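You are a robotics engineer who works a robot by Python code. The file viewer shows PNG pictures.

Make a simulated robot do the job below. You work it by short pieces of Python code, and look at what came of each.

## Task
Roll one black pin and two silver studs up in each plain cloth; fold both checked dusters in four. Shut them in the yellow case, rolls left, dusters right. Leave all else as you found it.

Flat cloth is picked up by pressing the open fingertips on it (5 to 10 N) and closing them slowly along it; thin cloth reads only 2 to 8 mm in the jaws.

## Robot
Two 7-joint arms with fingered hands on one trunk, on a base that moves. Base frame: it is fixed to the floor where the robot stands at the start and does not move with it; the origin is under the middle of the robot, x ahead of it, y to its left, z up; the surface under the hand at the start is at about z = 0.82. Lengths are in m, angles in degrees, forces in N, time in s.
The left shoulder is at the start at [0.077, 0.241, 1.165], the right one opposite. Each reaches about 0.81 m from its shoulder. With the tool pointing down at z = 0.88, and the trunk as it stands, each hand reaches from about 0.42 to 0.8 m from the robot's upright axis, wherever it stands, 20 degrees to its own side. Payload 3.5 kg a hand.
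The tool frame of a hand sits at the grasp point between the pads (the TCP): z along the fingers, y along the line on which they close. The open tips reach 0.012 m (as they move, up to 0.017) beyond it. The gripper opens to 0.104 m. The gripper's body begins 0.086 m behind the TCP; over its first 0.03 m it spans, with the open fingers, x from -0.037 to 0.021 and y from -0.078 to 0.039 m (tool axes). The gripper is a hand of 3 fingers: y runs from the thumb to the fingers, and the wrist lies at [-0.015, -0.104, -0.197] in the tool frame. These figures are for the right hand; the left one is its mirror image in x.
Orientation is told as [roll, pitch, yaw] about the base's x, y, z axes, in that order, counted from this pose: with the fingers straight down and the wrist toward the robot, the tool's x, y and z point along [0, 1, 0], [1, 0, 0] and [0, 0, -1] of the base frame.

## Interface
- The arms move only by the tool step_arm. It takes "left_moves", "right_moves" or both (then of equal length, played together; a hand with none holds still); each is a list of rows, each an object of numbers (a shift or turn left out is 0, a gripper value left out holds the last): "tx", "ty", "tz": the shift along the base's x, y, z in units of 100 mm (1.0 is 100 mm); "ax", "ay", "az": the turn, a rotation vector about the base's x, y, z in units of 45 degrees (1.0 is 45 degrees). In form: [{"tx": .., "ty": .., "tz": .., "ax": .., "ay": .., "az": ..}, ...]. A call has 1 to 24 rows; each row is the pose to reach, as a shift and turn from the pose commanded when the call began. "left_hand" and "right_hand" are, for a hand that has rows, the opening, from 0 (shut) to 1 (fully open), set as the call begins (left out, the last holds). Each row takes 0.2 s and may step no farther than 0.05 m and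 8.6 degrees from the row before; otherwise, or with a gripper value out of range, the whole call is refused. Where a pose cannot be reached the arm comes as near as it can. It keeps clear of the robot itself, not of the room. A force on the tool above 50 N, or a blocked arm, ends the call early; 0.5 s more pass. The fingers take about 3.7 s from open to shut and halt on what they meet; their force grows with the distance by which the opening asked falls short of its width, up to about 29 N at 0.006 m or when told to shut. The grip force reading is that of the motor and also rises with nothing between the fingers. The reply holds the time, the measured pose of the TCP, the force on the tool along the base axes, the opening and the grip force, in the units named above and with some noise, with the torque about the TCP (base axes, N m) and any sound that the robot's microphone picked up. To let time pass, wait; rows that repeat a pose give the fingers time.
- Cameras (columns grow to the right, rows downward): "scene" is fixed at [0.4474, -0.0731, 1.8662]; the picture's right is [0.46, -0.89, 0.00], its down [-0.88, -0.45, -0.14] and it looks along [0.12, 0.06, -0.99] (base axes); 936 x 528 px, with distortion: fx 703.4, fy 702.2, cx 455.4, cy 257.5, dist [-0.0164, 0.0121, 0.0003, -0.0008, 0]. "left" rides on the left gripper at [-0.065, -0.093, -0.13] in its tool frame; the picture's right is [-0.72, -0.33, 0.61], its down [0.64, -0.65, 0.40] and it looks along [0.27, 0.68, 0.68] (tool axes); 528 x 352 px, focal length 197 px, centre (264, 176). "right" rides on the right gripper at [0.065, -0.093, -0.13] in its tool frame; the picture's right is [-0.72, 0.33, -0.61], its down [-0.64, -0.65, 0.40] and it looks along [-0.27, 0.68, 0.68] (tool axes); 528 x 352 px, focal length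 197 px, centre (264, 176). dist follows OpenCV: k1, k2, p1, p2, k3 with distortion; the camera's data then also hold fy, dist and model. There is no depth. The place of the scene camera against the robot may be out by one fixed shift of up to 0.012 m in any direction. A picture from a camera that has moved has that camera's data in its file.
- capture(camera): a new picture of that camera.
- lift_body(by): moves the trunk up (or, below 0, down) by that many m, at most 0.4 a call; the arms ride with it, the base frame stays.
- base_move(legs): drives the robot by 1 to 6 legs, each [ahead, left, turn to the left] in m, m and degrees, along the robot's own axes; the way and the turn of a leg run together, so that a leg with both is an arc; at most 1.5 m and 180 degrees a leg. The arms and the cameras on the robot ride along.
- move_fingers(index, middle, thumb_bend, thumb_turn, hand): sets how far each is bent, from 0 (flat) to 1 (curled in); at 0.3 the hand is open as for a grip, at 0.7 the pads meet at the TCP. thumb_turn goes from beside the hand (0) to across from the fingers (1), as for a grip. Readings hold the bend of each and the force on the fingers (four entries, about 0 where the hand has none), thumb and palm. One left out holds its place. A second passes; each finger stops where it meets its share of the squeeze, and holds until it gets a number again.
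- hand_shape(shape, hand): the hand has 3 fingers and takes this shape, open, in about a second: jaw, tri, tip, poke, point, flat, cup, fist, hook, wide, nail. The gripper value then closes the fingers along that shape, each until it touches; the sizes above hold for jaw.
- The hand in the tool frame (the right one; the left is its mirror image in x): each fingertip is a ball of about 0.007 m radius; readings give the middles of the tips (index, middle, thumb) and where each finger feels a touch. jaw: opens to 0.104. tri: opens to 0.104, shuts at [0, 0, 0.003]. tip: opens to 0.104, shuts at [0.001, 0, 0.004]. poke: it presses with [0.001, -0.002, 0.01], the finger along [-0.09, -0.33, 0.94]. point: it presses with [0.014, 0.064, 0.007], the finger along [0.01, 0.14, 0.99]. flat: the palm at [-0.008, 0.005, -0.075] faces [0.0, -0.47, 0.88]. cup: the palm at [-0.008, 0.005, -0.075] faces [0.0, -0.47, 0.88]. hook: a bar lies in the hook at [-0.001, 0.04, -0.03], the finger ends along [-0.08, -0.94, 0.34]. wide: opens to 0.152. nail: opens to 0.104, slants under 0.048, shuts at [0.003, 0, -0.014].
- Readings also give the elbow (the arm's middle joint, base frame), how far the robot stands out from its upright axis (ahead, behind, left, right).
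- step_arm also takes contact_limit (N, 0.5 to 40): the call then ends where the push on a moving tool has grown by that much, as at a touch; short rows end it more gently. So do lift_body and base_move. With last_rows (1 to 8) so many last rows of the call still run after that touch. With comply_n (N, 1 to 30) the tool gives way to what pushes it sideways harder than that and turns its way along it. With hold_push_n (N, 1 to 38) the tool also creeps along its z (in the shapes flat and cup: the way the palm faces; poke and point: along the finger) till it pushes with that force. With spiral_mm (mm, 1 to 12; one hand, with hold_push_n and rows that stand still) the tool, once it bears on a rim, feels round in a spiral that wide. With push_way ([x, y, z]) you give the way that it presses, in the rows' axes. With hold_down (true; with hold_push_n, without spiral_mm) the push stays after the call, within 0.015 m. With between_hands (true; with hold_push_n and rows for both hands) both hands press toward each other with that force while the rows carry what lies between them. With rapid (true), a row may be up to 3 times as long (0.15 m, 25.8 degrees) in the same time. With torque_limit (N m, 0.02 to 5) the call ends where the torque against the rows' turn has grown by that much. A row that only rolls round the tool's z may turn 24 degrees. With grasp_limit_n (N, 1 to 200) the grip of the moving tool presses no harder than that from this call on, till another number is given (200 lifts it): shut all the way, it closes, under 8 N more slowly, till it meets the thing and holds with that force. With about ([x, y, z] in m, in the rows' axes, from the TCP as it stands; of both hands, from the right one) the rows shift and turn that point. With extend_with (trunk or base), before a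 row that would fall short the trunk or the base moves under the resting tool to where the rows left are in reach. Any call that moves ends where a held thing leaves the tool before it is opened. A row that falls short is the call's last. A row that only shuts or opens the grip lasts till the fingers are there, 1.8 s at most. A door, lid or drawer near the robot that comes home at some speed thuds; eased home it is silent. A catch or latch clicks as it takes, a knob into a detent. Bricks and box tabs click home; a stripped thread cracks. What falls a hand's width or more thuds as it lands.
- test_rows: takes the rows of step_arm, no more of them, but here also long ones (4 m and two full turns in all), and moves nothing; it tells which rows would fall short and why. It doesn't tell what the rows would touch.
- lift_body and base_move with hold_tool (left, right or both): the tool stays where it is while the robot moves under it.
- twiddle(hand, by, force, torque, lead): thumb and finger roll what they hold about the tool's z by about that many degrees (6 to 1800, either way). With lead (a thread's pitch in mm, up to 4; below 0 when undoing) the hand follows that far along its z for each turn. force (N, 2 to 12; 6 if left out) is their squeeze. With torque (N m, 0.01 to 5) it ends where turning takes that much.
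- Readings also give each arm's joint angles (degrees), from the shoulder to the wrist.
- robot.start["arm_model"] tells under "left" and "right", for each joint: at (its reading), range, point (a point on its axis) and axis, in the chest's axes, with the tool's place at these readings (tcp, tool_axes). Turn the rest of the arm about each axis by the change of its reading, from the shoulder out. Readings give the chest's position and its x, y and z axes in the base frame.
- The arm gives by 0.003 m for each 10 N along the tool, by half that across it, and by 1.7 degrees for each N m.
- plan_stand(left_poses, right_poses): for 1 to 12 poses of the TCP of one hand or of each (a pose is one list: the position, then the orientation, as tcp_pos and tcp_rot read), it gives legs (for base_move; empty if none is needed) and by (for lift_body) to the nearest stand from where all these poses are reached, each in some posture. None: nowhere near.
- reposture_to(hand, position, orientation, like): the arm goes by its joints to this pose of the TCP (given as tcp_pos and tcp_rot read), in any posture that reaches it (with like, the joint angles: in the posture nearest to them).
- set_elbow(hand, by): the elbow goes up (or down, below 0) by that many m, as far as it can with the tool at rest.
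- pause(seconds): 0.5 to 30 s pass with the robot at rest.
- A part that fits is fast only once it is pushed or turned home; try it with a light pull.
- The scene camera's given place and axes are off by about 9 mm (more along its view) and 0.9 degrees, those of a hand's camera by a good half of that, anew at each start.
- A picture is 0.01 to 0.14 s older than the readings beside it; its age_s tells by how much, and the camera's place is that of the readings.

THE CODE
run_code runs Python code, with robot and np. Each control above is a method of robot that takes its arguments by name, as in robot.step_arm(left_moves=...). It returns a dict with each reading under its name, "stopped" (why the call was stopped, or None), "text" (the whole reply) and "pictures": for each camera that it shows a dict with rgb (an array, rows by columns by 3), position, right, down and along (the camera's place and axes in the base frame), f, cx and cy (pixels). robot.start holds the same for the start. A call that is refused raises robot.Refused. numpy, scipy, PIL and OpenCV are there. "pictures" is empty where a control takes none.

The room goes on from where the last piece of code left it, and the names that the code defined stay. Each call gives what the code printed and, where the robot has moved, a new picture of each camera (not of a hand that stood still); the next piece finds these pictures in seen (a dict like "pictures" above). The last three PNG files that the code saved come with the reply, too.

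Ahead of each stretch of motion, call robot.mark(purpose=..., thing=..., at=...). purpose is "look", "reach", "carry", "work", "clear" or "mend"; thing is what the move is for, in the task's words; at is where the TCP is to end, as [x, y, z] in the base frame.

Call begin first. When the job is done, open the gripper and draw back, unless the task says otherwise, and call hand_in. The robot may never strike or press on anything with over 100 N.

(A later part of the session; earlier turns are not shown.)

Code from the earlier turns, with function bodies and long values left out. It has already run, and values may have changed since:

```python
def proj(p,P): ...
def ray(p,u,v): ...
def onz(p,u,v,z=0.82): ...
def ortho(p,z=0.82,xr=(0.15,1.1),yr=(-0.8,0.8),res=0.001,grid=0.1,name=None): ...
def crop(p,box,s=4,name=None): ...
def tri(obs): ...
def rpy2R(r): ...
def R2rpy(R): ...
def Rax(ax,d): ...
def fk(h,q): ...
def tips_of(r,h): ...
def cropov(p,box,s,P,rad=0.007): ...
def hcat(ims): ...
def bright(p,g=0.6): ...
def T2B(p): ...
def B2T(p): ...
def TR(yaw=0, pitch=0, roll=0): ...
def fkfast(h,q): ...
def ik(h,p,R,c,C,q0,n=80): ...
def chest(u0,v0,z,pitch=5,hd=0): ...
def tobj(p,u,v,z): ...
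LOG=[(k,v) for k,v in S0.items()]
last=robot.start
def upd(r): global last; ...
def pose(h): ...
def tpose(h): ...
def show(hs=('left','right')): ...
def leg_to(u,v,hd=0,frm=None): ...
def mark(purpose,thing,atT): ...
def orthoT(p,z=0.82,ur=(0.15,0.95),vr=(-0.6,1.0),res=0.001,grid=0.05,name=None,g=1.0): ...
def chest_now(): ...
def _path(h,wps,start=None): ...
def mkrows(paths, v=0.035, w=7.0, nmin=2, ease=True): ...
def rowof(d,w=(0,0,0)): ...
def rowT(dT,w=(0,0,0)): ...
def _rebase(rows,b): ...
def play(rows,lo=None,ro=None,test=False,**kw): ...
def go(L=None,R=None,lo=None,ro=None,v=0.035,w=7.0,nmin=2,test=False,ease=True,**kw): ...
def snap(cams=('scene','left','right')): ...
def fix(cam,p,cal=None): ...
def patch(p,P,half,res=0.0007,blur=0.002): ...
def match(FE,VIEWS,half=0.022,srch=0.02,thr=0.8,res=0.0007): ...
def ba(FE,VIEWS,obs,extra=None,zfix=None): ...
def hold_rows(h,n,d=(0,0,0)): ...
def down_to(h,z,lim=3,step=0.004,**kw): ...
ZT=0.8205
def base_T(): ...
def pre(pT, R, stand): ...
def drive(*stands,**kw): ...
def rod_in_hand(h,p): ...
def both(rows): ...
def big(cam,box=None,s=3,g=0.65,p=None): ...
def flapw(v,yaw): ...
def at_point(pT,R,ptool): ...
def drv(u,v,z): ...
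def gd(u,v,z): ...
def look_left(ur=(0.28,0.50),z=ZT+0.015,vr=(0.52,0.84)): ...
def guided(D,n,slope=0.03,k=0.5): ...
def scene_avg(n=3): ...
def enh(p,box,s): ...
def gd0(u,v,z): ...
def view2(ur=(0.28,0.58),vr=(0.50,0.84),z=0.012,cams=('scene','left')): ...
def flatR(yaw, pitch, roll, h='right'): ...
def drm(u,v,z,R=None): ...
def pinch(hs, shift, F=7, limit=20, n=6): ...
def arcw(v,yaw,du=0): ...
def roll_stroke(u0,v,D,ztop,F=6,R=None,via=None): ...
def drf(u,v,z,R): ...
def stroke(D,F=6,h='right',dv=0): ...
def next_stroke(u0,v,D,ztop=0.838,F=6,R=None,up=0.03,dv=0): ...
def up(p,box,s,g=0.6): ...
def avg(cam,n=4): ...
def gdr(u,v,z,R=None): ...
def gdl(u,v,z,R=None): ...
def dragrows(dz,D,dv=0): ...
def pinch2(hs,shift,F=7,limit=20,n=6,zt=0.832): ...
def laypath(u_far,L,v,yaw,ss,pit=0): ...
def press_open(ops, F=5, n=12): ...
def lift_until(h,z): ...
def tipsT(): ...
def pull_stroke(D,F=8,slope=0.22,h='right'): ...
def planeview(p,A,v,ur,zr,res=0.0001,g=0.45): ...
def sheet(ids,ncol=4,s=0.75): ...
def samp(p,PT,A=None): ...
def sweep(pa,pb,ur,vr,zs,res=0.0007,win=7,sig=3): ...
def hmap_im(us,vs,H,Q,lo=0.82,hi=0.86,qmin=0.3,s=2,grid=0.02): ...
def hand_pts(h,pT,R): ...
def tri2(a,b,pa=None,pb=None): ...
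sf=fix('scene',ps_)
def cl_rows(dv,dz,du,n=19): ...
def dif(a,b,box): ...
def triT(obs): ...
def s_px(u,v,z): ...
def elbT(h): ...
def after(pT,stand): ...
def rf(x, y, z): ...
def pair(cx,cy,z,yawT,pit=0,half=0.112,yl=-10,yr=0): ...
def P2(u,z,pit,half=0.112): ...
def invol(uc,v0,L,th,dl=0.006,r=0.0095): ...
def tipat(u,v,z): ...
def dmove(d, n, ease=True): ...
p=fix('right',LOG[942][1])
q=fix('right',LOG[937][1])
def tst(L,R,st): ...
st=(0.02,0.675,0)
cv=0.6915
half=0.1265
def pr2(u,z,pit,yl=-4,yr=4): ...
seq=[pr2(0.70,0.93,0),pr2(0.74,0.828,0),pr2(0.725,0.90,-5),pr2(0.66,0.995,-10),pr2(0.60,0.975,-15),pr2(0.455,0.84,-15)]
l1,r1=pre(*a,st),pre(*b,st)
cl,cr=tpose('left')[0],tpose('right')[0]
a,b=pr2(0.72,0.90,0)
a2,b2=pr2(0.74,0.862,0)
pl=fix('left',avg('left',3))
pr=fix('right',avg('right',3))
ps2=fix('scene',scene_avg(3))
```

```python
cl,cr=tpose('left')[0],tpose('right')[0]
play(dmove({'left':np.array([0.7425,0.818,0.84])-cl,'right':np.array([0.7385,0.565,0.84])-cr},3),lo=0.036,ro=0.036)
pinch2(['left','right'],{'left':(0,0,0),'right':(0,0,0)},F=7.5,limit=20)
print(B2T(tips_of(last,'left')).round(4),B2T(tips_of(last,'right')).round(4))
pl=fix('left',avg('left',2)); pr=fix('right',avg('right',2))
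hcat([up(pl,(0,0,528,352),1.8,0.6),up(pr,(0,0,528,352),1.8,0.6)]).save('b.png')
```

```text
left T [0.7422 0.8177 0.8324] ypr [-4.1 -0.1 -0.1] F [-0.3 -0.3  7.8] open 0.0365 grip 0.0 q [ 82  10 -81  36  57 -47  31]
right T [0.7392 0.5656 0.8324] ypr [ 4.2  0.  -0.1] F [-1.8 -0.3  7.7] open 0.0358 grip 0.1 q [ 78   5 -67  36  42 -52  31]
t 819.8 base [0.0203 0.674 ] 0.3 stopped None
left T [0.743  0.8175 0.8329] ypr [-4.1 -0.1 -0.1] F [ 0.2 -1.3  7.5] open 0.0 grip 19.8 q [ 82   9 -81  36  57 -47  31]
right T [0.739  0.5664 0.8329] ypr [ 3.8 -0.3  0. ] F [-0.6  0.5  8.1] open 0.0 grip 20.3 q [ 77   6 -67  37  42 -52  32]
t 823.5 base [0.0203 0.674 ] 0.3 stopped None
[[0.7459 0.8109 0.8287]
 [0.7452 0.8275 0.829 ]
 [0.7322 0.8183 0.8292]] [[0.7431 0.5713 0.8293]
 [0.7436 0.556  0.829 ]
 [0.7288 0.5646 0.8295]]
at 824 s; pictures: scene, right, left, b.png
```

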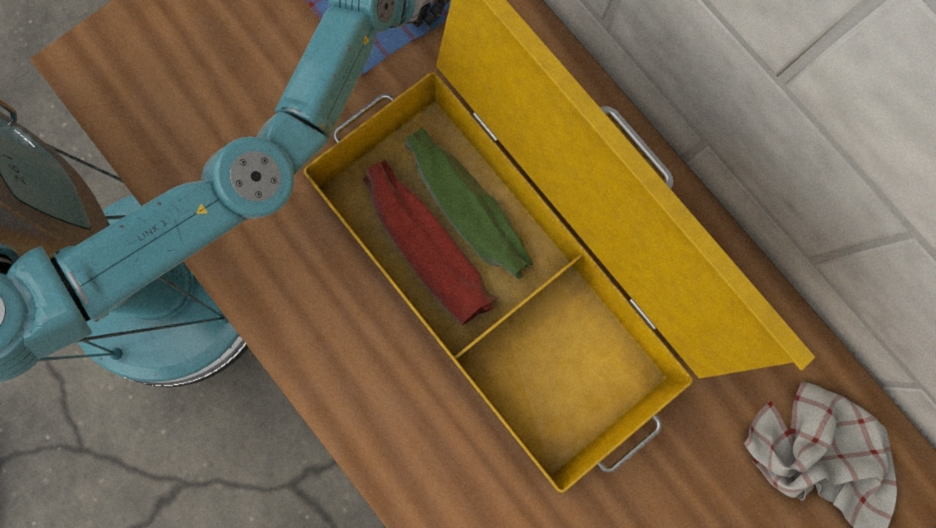

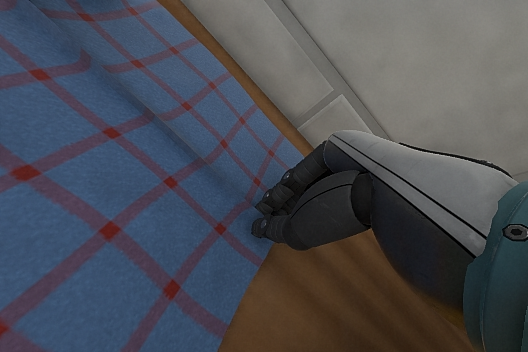

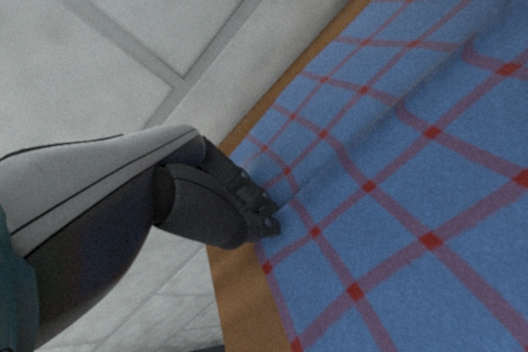

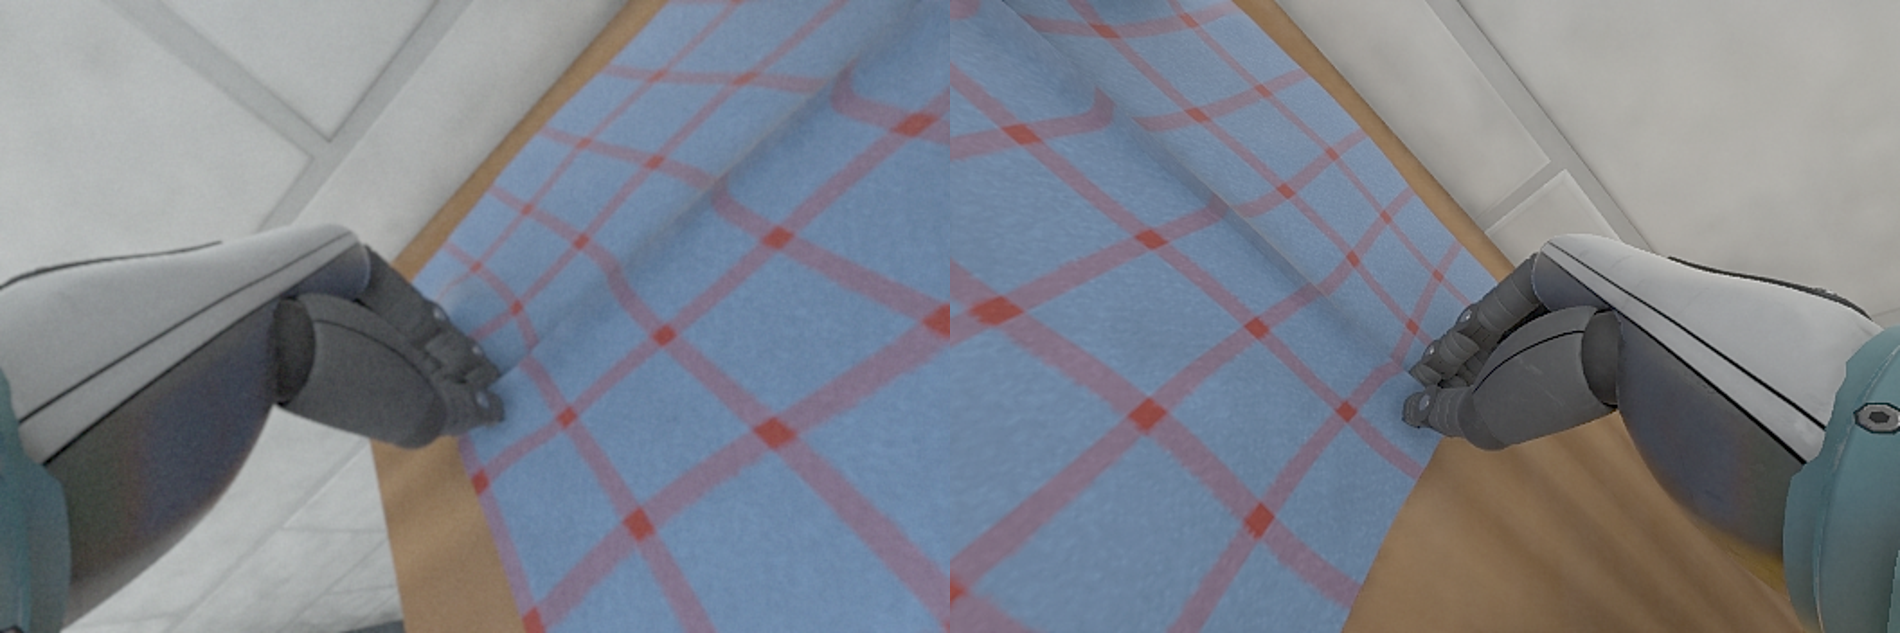

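```python
mark('work','blue checked duster',(0.455,0.565,0.84))
play(both([rowT((-0.001*i,0,0.008*i)) for i in range(1,6)])); show()
pl=fix('left',avg('left',2)); pr=fix('right',avg('right',2))
hcat([up(pl,(0,0,528,352),1.8,0.6),up(pr,(0,0,528,352),1.8,0.6)]).save('b.png')
```

```text
left T [0.7379 0.818  0.8702] ypr [-4.2  0.1 -0. ] F [ 0.9 -2.1  0.7] open 0.0 grip 20.3 q [ 85  14 -80  47  55 -53  35]
right T [0.7336 0.5658 0.868 ] ypr [3.8 0.  0.1] F [-0.3  1.5 -1. ] open 0.0 grip 19.9 q [ 79  10 -66  47  41 -59  35]
t 825.0 base [0.0203 0.674 ] 0.3 stopped None
at 825 s; pictures: scene, right, left, b.png
```

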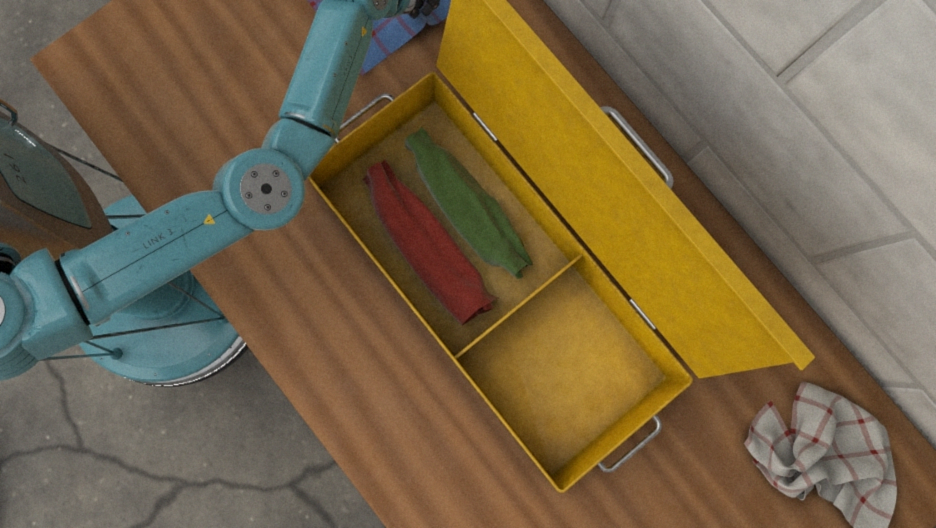

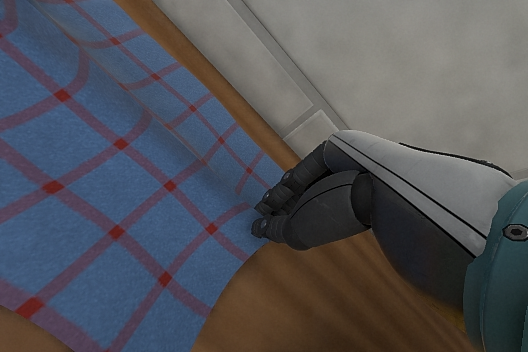

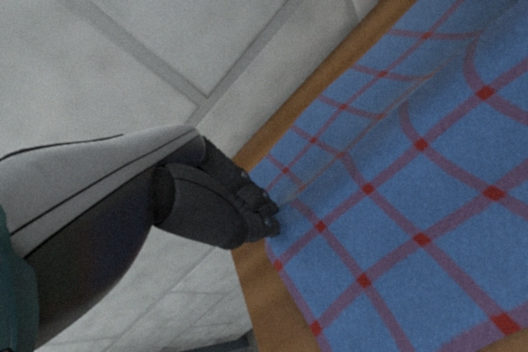

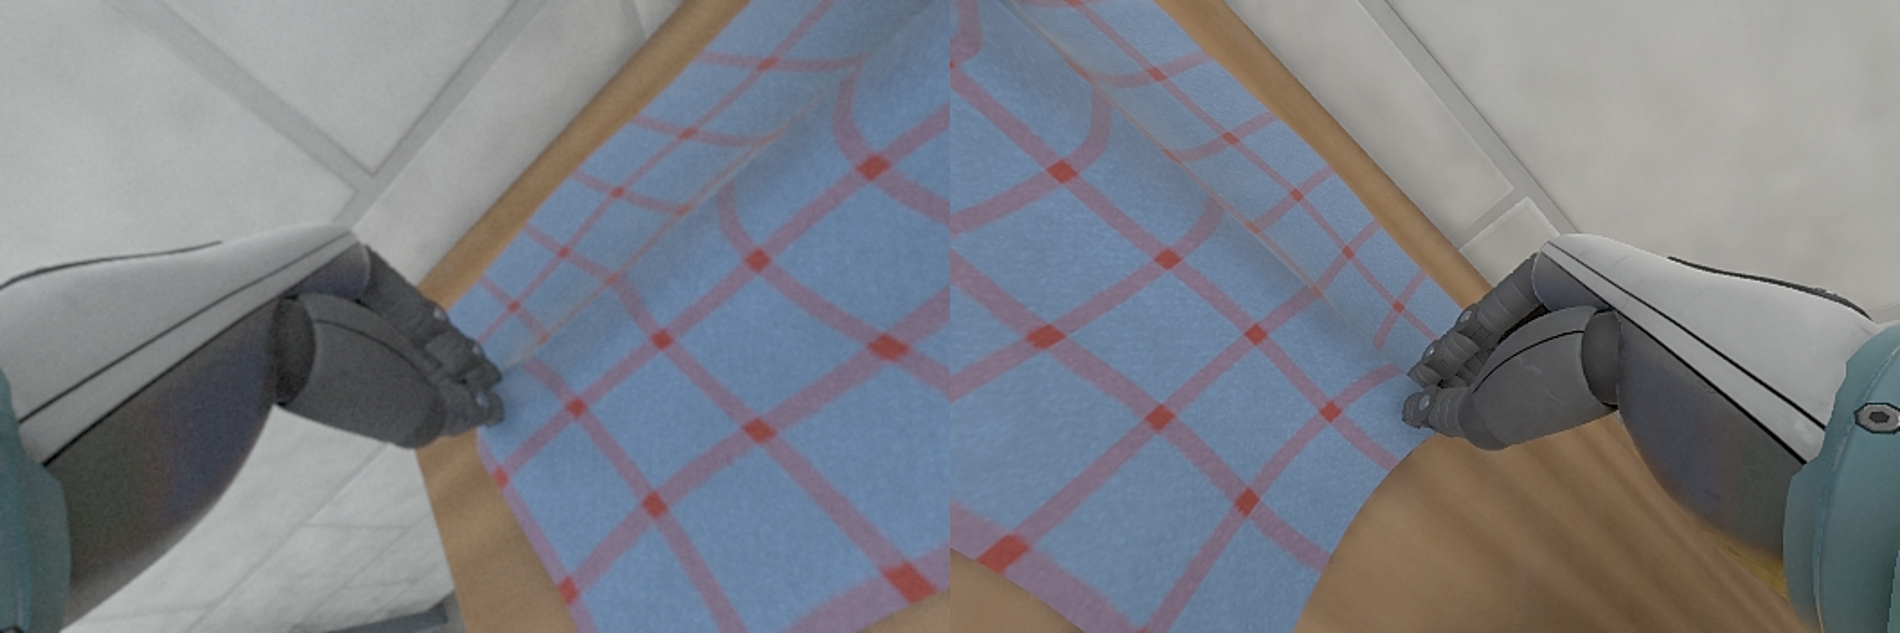

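```python
cl,cr=tpose('left')[0],tpose('right')[0]
go(L=[((0.725,cl[1],0.95),TR(-4,-3)),((0.70,cl[1],0.995),TR(-4,-8))],R=[((0.723,cr[1],0.95),TR(4,-3)),((0.70,cr[1],0.995),TR(4,-8))],v=0.02); show()
pl=fix('left',avg('left',2)); pr=fix('right',avg('right',2))
hcat([up(pl,(0,0,528,352),1.8,0.6),up(pr,(0,0,528,352),1.8,0.6)]).save('b.png')
```

```text
left T [0.6997 0.818  0.9943] ypr [-3.7 -8.   0. ] F [ 0.8 -3.1  1.5] open 0.0 grip 19.5 q [ 93  28 -79  80  49 -66  52]
right T [0.6994 0.5655 0.9947] ypr [ 4.2 -8.  -0.1] F [-0.2  1.5 -0.9] open 0.0 grip 20.0 q [ 84  22 -63  78  39 -75  46]
t 827.4 base [0.0203 0.674 ] 0.3 stopped None
at 829 s; pictures: scene, right, left, b.png
```

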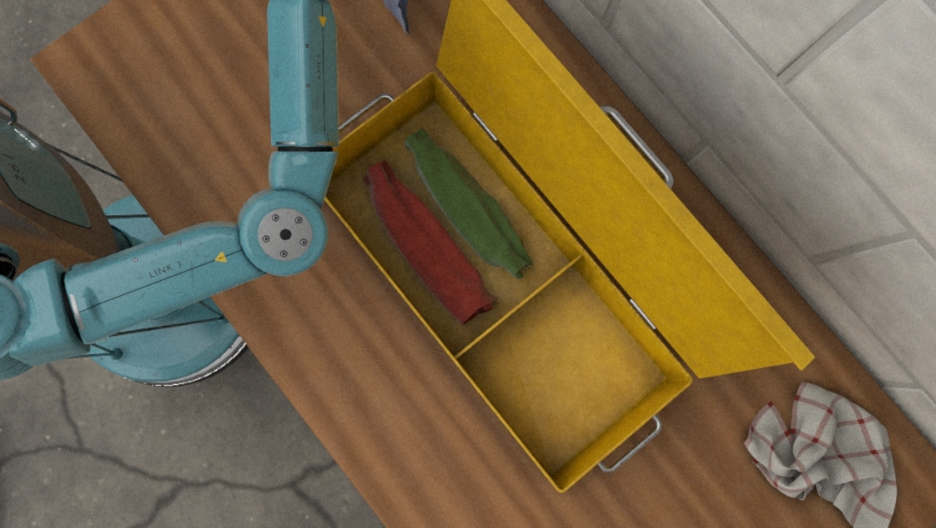

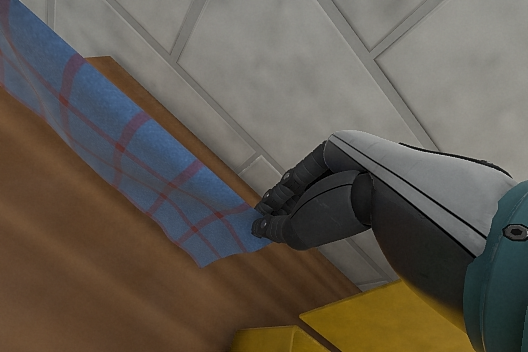

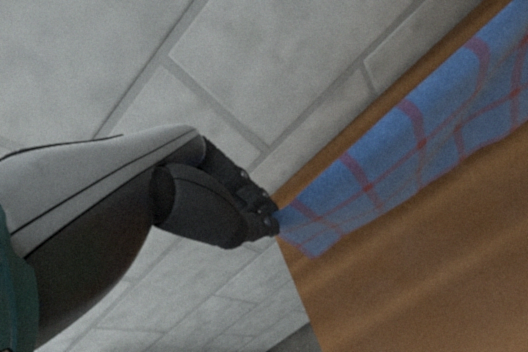

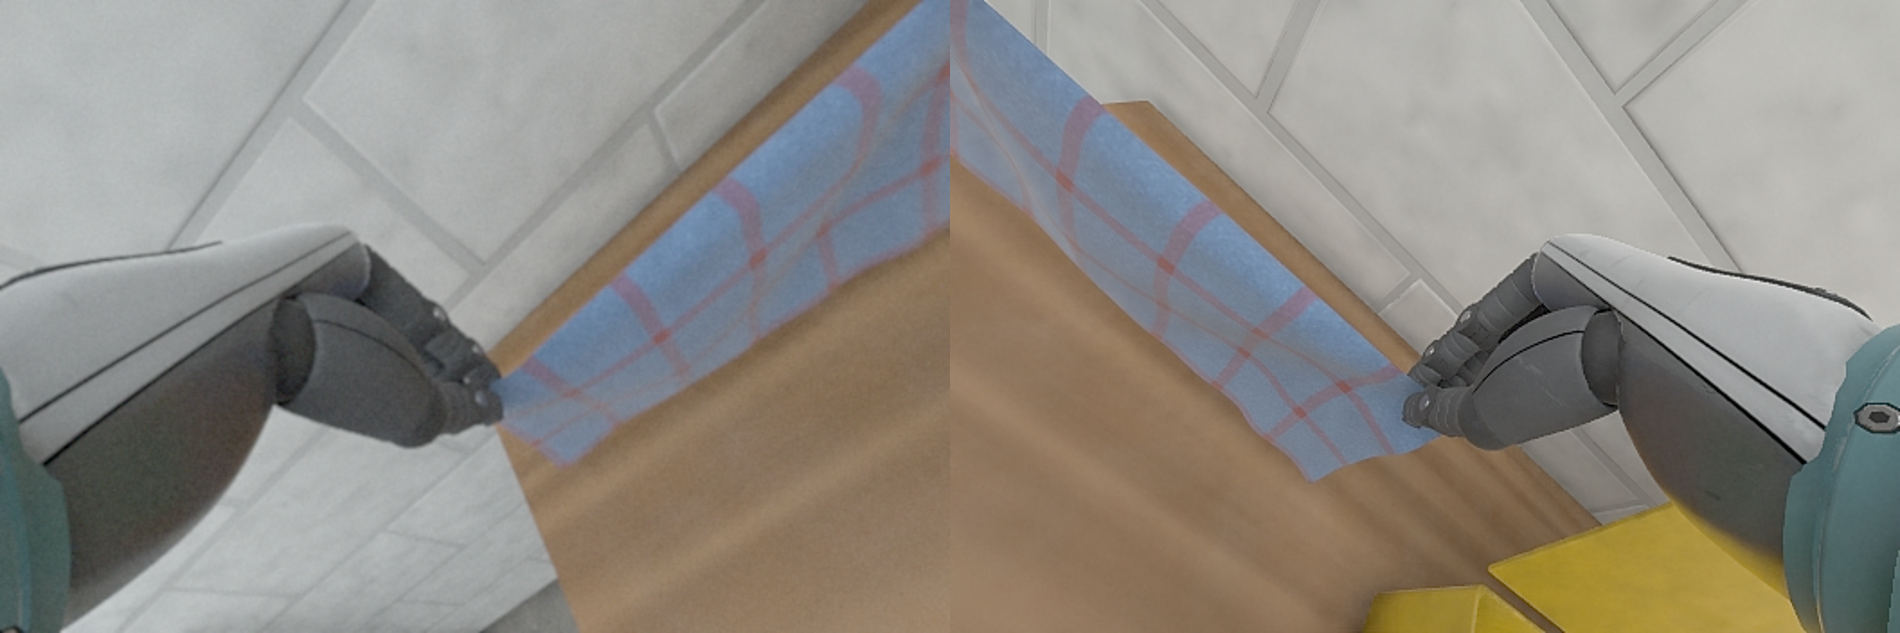

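```python
vl,vr=tpose('left')[0][1],tpose('right')[0][1]
prof=[(0.66,0.973,-10),(0.615,0.953,-13),(0.54,0.897,-15),(0.475,0.852,-15),(0.447,0.840,-15)]
L=[((u,vl,z),TR(-4,p)) for u,z,p in prof]; R=[((u,vr,z),TR(4,p)) for u,z,p in prof]
t=go(L=L,R=R,test=True)
if 'every row' in t:
    go(L=L,R=R,v=0.018); show()
    pl=fix('left',avg('left',2)); pr=fix('right',avg('right',2)); ps2=fix('scene',scene_avg(2))
    hcat([orthoT(p,z=ZT+0.005,ur=(0.40,0.68),vr=(0.50,0.90),res=0.00063,grid=0.02,g=0.65) for p in (pl,pr,ps2)]).save('c.png')
```

```text
10 rows: every row is in reach
left fingertips at the last pose, as now bent (base frame): [[0.74, 0.562, 0.836], [0.741, 0.58, 0.838], [0.731, 0.573, 0.834]]
right fingertips at the last pose, as now bent (base frame): [[0.642, 0.341, 0.836], [0.638, 0.326, 0.836], [0.628, 0.34, 0.833]]
left T [0.4473 0.8178 0.8398] ypr [ -4.  -15.   -0.3] F [ 0.8 -1.7  1.7] open 0.0 grip 19.7 q [ 64  48 -95 136   0 -84  91]
right T [0.4474 0.5658 0.84  ] ypr [  4.1 -14.8   0.1] F [-0.   1.1 -0.7] open 0.0 grip 20.4 q [ 51  40 -81 134  -3 -90  80]
t 833.0 base [0.0203 0.674 ] 0.3 stopped None
at 833 s; pictures: scene, right, left, c.png
```

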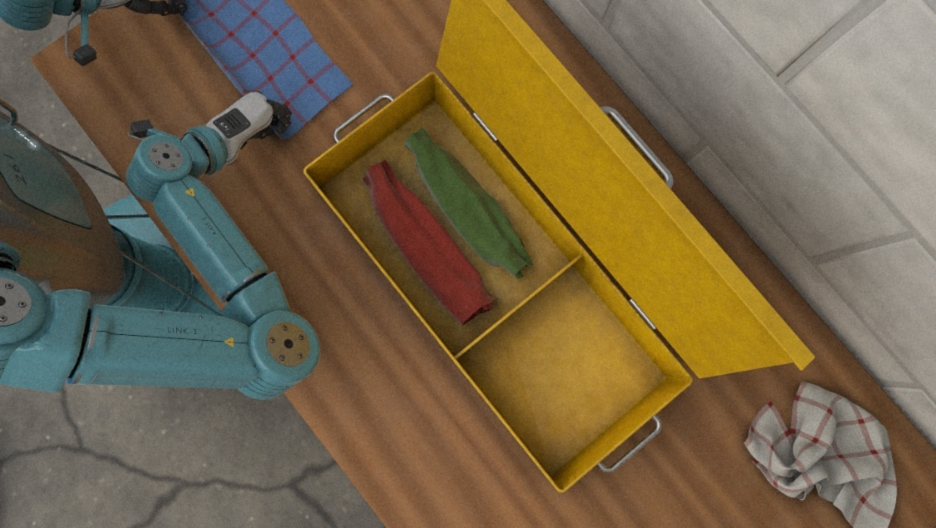

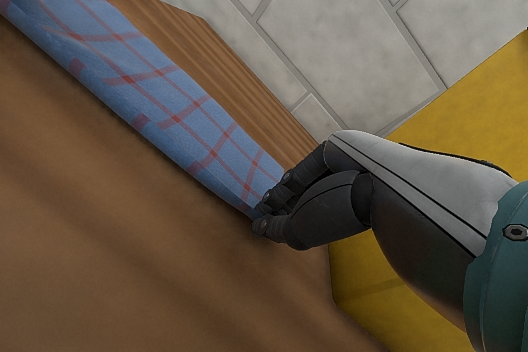

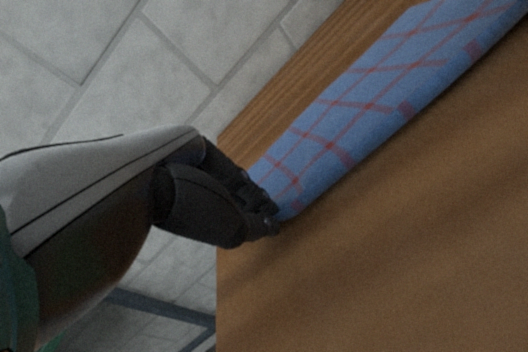

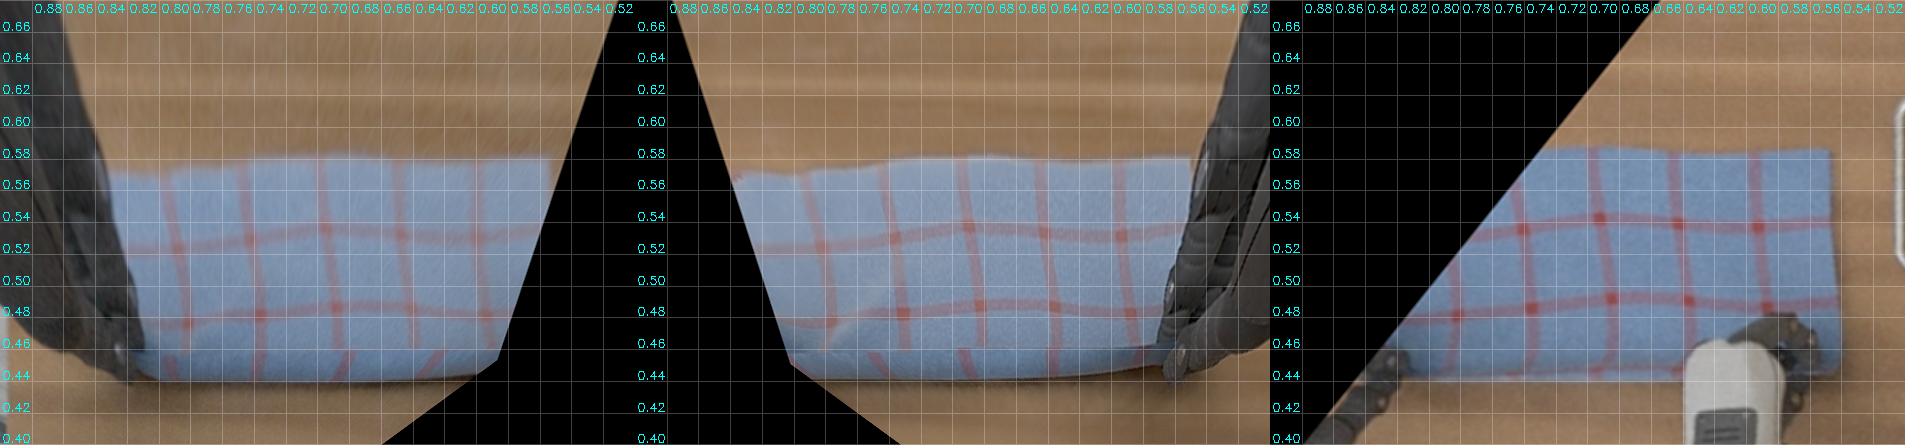

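```python
mark('clear','blue checked duster',(0.48,0.58,0.90))
play(both([rowT((-0.002,0,0.0005)),rowT((-0.004,0,0.001)),rowT((-0.005,0,0.002)),rowT((-0.006,0,0.004)),rowT((-0.006,0,0.012))]),lo=0.036,ro=0.036); show()
# which hand goes far? test both ways
for far in ('left','right'):
    ul,ur=(0.558,0.468) if far=='left' else (0.468,0.558)
    vl_,vr_=(0.697,0.688) if far=='left' else (0.688,0.697)
    print(far)
    go(L=[((0.45,0.815,0.885),TR(-10,-10)),(((ul+0.45)/2,0.775,0.90),TR(-50)),((ul,vl_+0.01,0.88),TR(-84)),((ul,vl_,0.832),TR(-84)),((ul,vl_,1.12),TR(-84))],R=[((0.45,0.567,0.885),TR(10,-10)),(((ur+0.45)/2,0.61,0.90),TR(55)),((ur,vr_-0.01,0.88),TR(96)),((ur,vr_,0.832),TR(96)),((ur,vr_,1.12),TR(96))],test=True)
ps2=fix('scene',scene_avg(2))
orthoT(ps2,z=ZT+0.005,ur=(0.40,0.68),vr=(0.50,0.90),res=0.0004,grid=0.02,g=0.65).save('c.png')
```

```text
left T [0.4415 0.8186 0.8524] ypr [ -4.2 -15.3   0.2] F [-0.2 -1.   1.5] open 0.0361 grip 0.1 q [ 65  48 -94 139   0 -87  90]
right T [0.4408 0.5656 0.8519] ypr [  4.  -14.8   0.1] F [-0.3 -0.1 -0.7] open 0.0354 grip 0.0 q [ 51  40 -80 137  -2 -92  80]
t 834.5 base [0.0203 0.674 ] 0.3 stopped None
left
37 rows: every row is in reach
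left fingertips at the last pose, as now bent (base frame): [[0.777, 0.392, 1.115], [0.793, 0.387, 1.115], [0.798, 0.438, 1.117]]
right fingertips at the last pose, as now bent (base frame): [[0.707, 0.467, 1.116], [0.723, 0.462, 1.116], [0.697, 0.417, 1.117]]
right
37 rows: every row is in reach
left fingertips at the last pose, as now bent (base frame): [[0.691, 0.42, 1.115], [0.707, 0.415, 1.115], [0.712, 0.466, 1.117]]
right fingertips at the last pose, as now bent (base frame): [[0.793, 0.439, 1.116], [0.809, 0.434, 1.116], [0.783, 0.389, 1.117]]
at 835 s; pictures: scene, right, left, c.png
```

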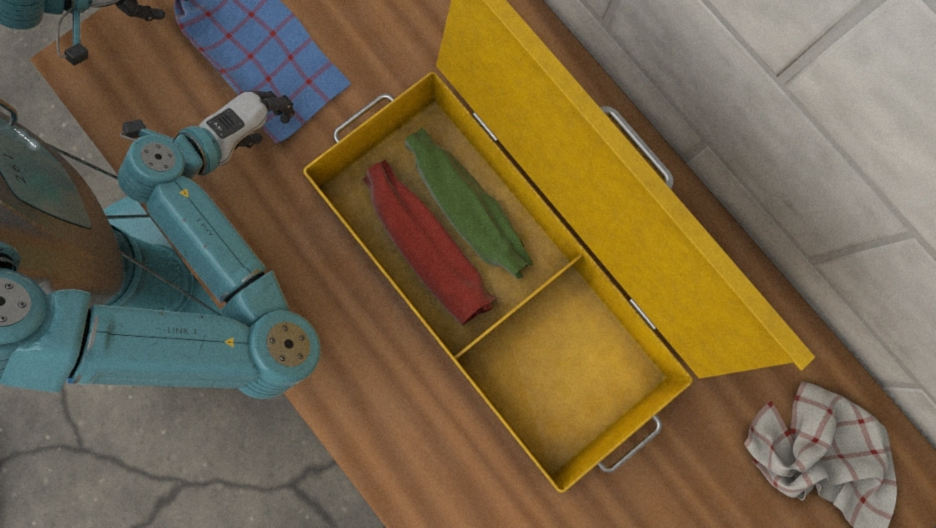

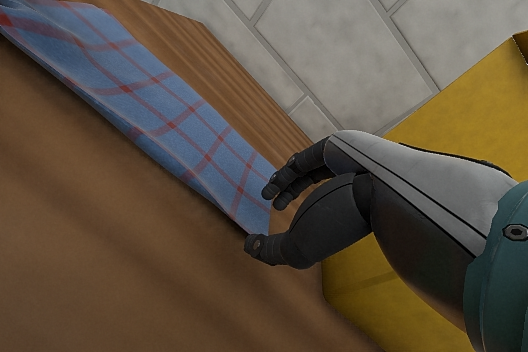

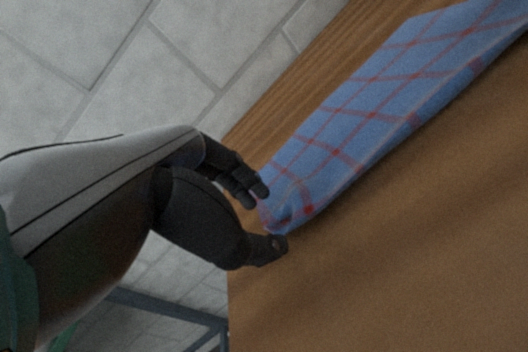

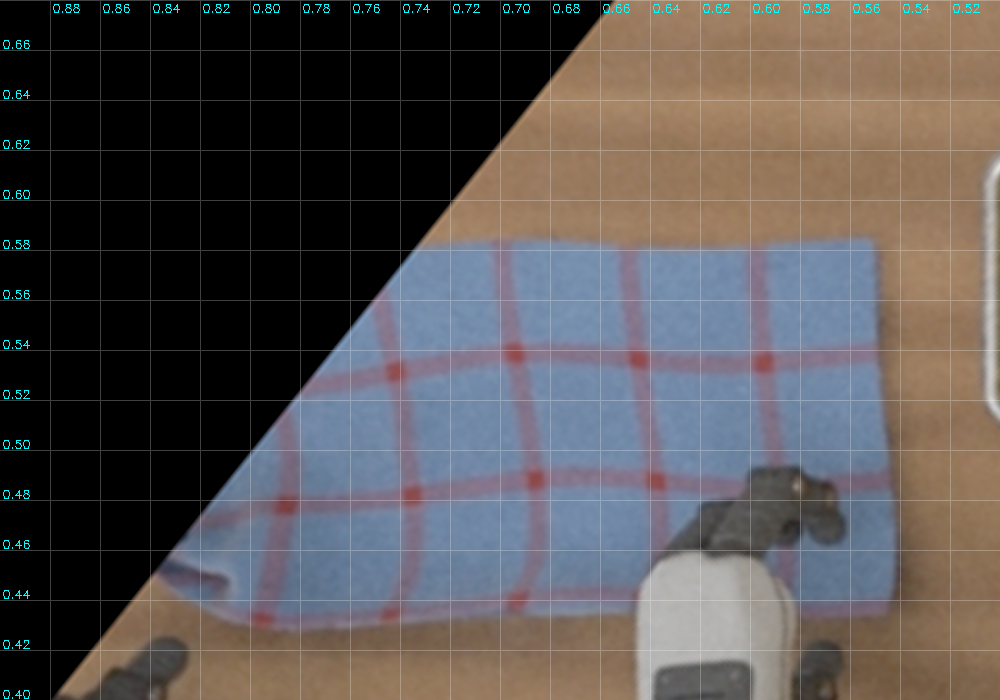

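```python
mark('reach','blue checked duster',(0.552,0.699,0.84))
L=[((0.445,0.815,0.885),TR(-12,-10)),((0.452,0.77,0.895),TR(-50)),((0.461,0.705,0.875),TR(-80)),((0.462,0.690,0.856),TR(-84))]
R=[((0.452,0.568,0.885),TR(12,-10)),((0.51,0.61,0.895),TR(55)),((0.55,0.685,0.875),TR(91)),((0.552,0.699,0.856),TR(96))]
t=go(L=L,R=R,test=True)
if 'every row' in t:
    go(L=L,R=R,lo=0.046,ro=0.046,v=0.03,w=7.5); show(); print(elbT('left'),elbT('right'))
    pl=fix('left',avg('left',3)); pr=fix('right',avg('right',3)); ps2=fix('scene',scene_avg(2))
    hcat([orthoT(p,z=ZT+0.005,ur=(0.38,0.66),vr=(0.50,0.90),res=0.00063,grid=0.02,g=0.65) for p in (pl,pr,ps2)]).save('c.png')
```

```text
16 rows: every row is in reach
left fingertips at the last pose, as now bent (base frame): [[0.687, 0.424, 0.851], [0.703, 0.419, 0.851], [0.708, 0.471, 0.853]]
right fingertips at the last pose, as now bent (base frame): [[0.789, 0.443, 0.852], [0.805, 0.438, 0.852], [0.779, 0.393, 0.853]]
left T [0.4612 0.6891 0.8554] ypr [-84.    0.3  -0.1] F [ 1.  -0.8  1.5] open 0.0445 grip 0.0 q [ 87  31 -96 102  86 -44 -15]
right T [0.552  0.6988 0.8555] ypr [96.1 -0.2 -0.1] F [-0.6  0.3 -0.6] open 0.0432 grip 0.0 q [ 77  12 -74  64  95 -66 -53]
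t 838.0 base [0.0203 0.674 ] 0.3 stopped None
[0.36  1.047 1.108] [0.378 0.401 1.063]
at 838 s; pictures: scene, right, left, c.png
```

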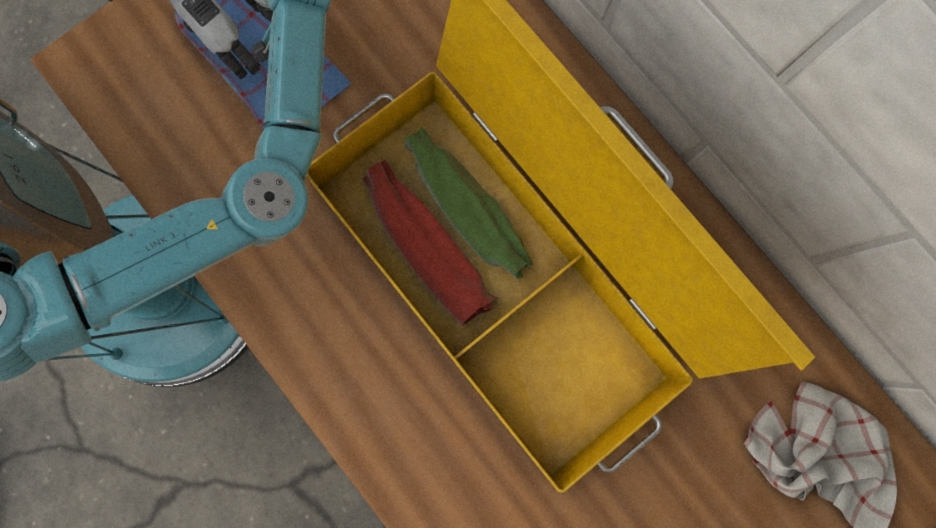

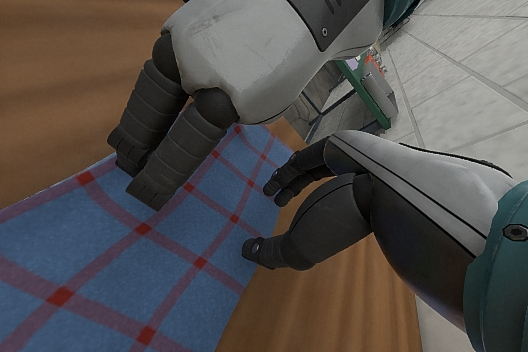

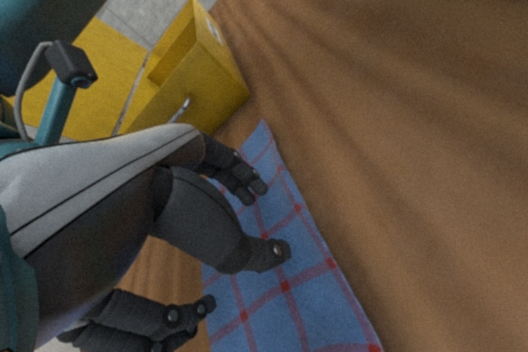

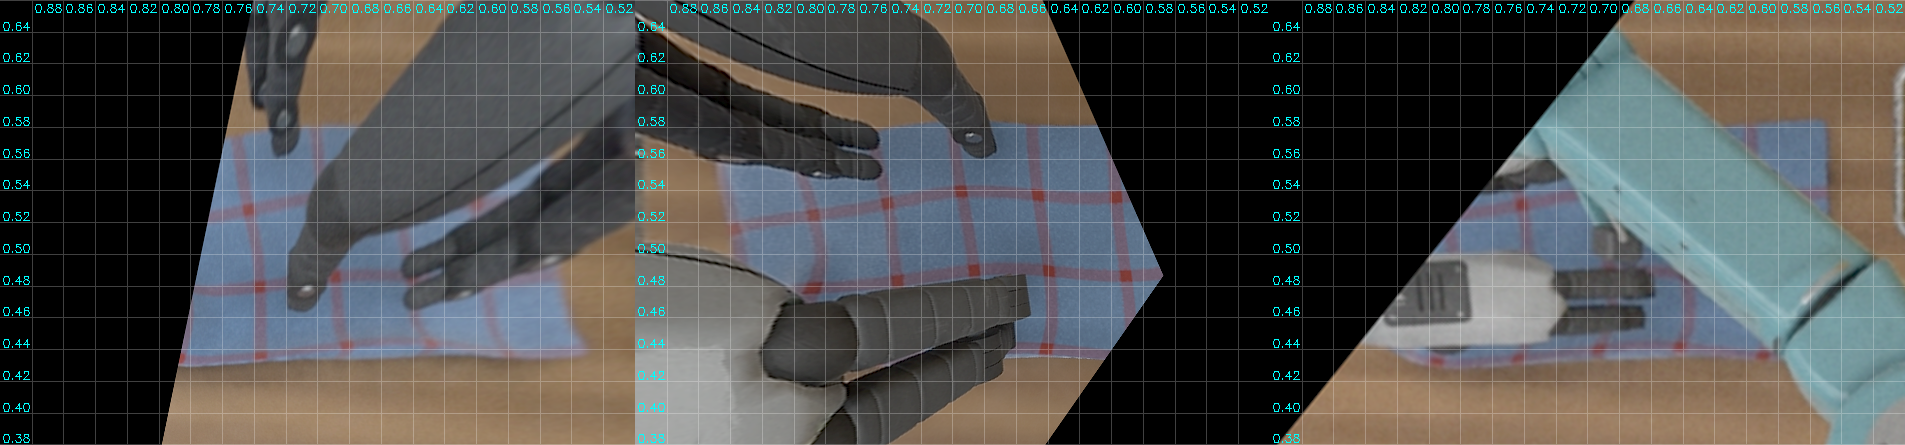

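```python
cl,cr=tpose('left')[0],tpose('right')[0]
play(dmove({'left':np.array([0.462,0.690,0.842])-cl,'right':np.array([0.552,0.699,0.842])-cr},2),lo=0.046,ro=0.046)
pinch2(['left','right'],{'left':(0,0,0),'right':(0,0,0)},F=9,limit=25,zt=0.833)
print(B2T(tips_of(last,'left')).round(4),B2T(tips_of(last,'right')).round(4))
pl0=fix('left',avg('left',2)); pr0=fix('right',avg('right',2))
hcat([up(pl0,(0,0,528,352),1.8,0.6),up(pr0,(0,0,528,352),1.8,0.6)]).save('a.png')
mark('work','blue checked duster',(0.552,0.699,1.10))
play(both([rowT((0,0,0.008*i)) for i in range(1,7)])); show()
pl=fix('left',avg('left',2)); pr=fix('right',avg('right',2))
hcat([up(pl,(0,0,528,352),1.8,0.6),up(pr,(0,0,528,352),1.8,0.6)]).save('b.png')
```

```text
left T [0.4625 0.6891 0.8328] ypr [-83.9  -0.1   0. ] F [ 2.3 -0.2  9.6] open 0.046 grip 0.0 q [ 84  30 -97 100  85 -42 -17]
right T [0.5529 0.6995 0.8329] ypr [95.9 -0.3 -0.2] F [-1.  -0.9  8.9] open 0.0475 grip 0.1 q [ 75  11 -74  62  94 -64 -56]
t 840.6 base [0.0203 0.674 ] 0.3 stopped None
left T [0.4635 0.6901 0.8341] ypr [-83.9   0.2   0.2] F [ 2.5 -0.1  9.4] open 0.0 grip 25.3 q [ 84  30 -97 100  85 -42 -17]
right T [0.5523 0.7    0.8333] ypr [95.9 -0.4  0. ] F [-3.3 -0.5  9.1] open 0.0 grip 24.9 q [ 75  11 -74  61  94 -64 -55]
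t 844.7 base [0.0203 0.674 ] 0.3 stopped None
[[0.4576 0.6867 0.8302]
 [0.4727 0.6871 0.83  ]
 [0.4614 0.701  0.8316]] [[0.5457 0.7016 0.8294]
 [0.5621 0.7017 0.8291]
 [0.5525 0.6874 0.8301]]
left T [0.4626 0.6908 0.8792] ypr [-84.    0.3  -0.1] F [ 2.5 -1.4  0.7] open 0.0 grip 25.0 q [ 88  32 -94 104  88 -47 -15]
right T [0.552  0.6994 0.8768] ypr [95.9 -0.3  0. ] F [-2.7  0.6 -1.3] open 0.0 grip 25.1 q [ 78  12 -72  66  94 -68 -50]
t 846.4 base [0.0203 0.674 ] 0.3 stopped None
at 846 s; pictures: scene, right, left, a.png, b.png
```

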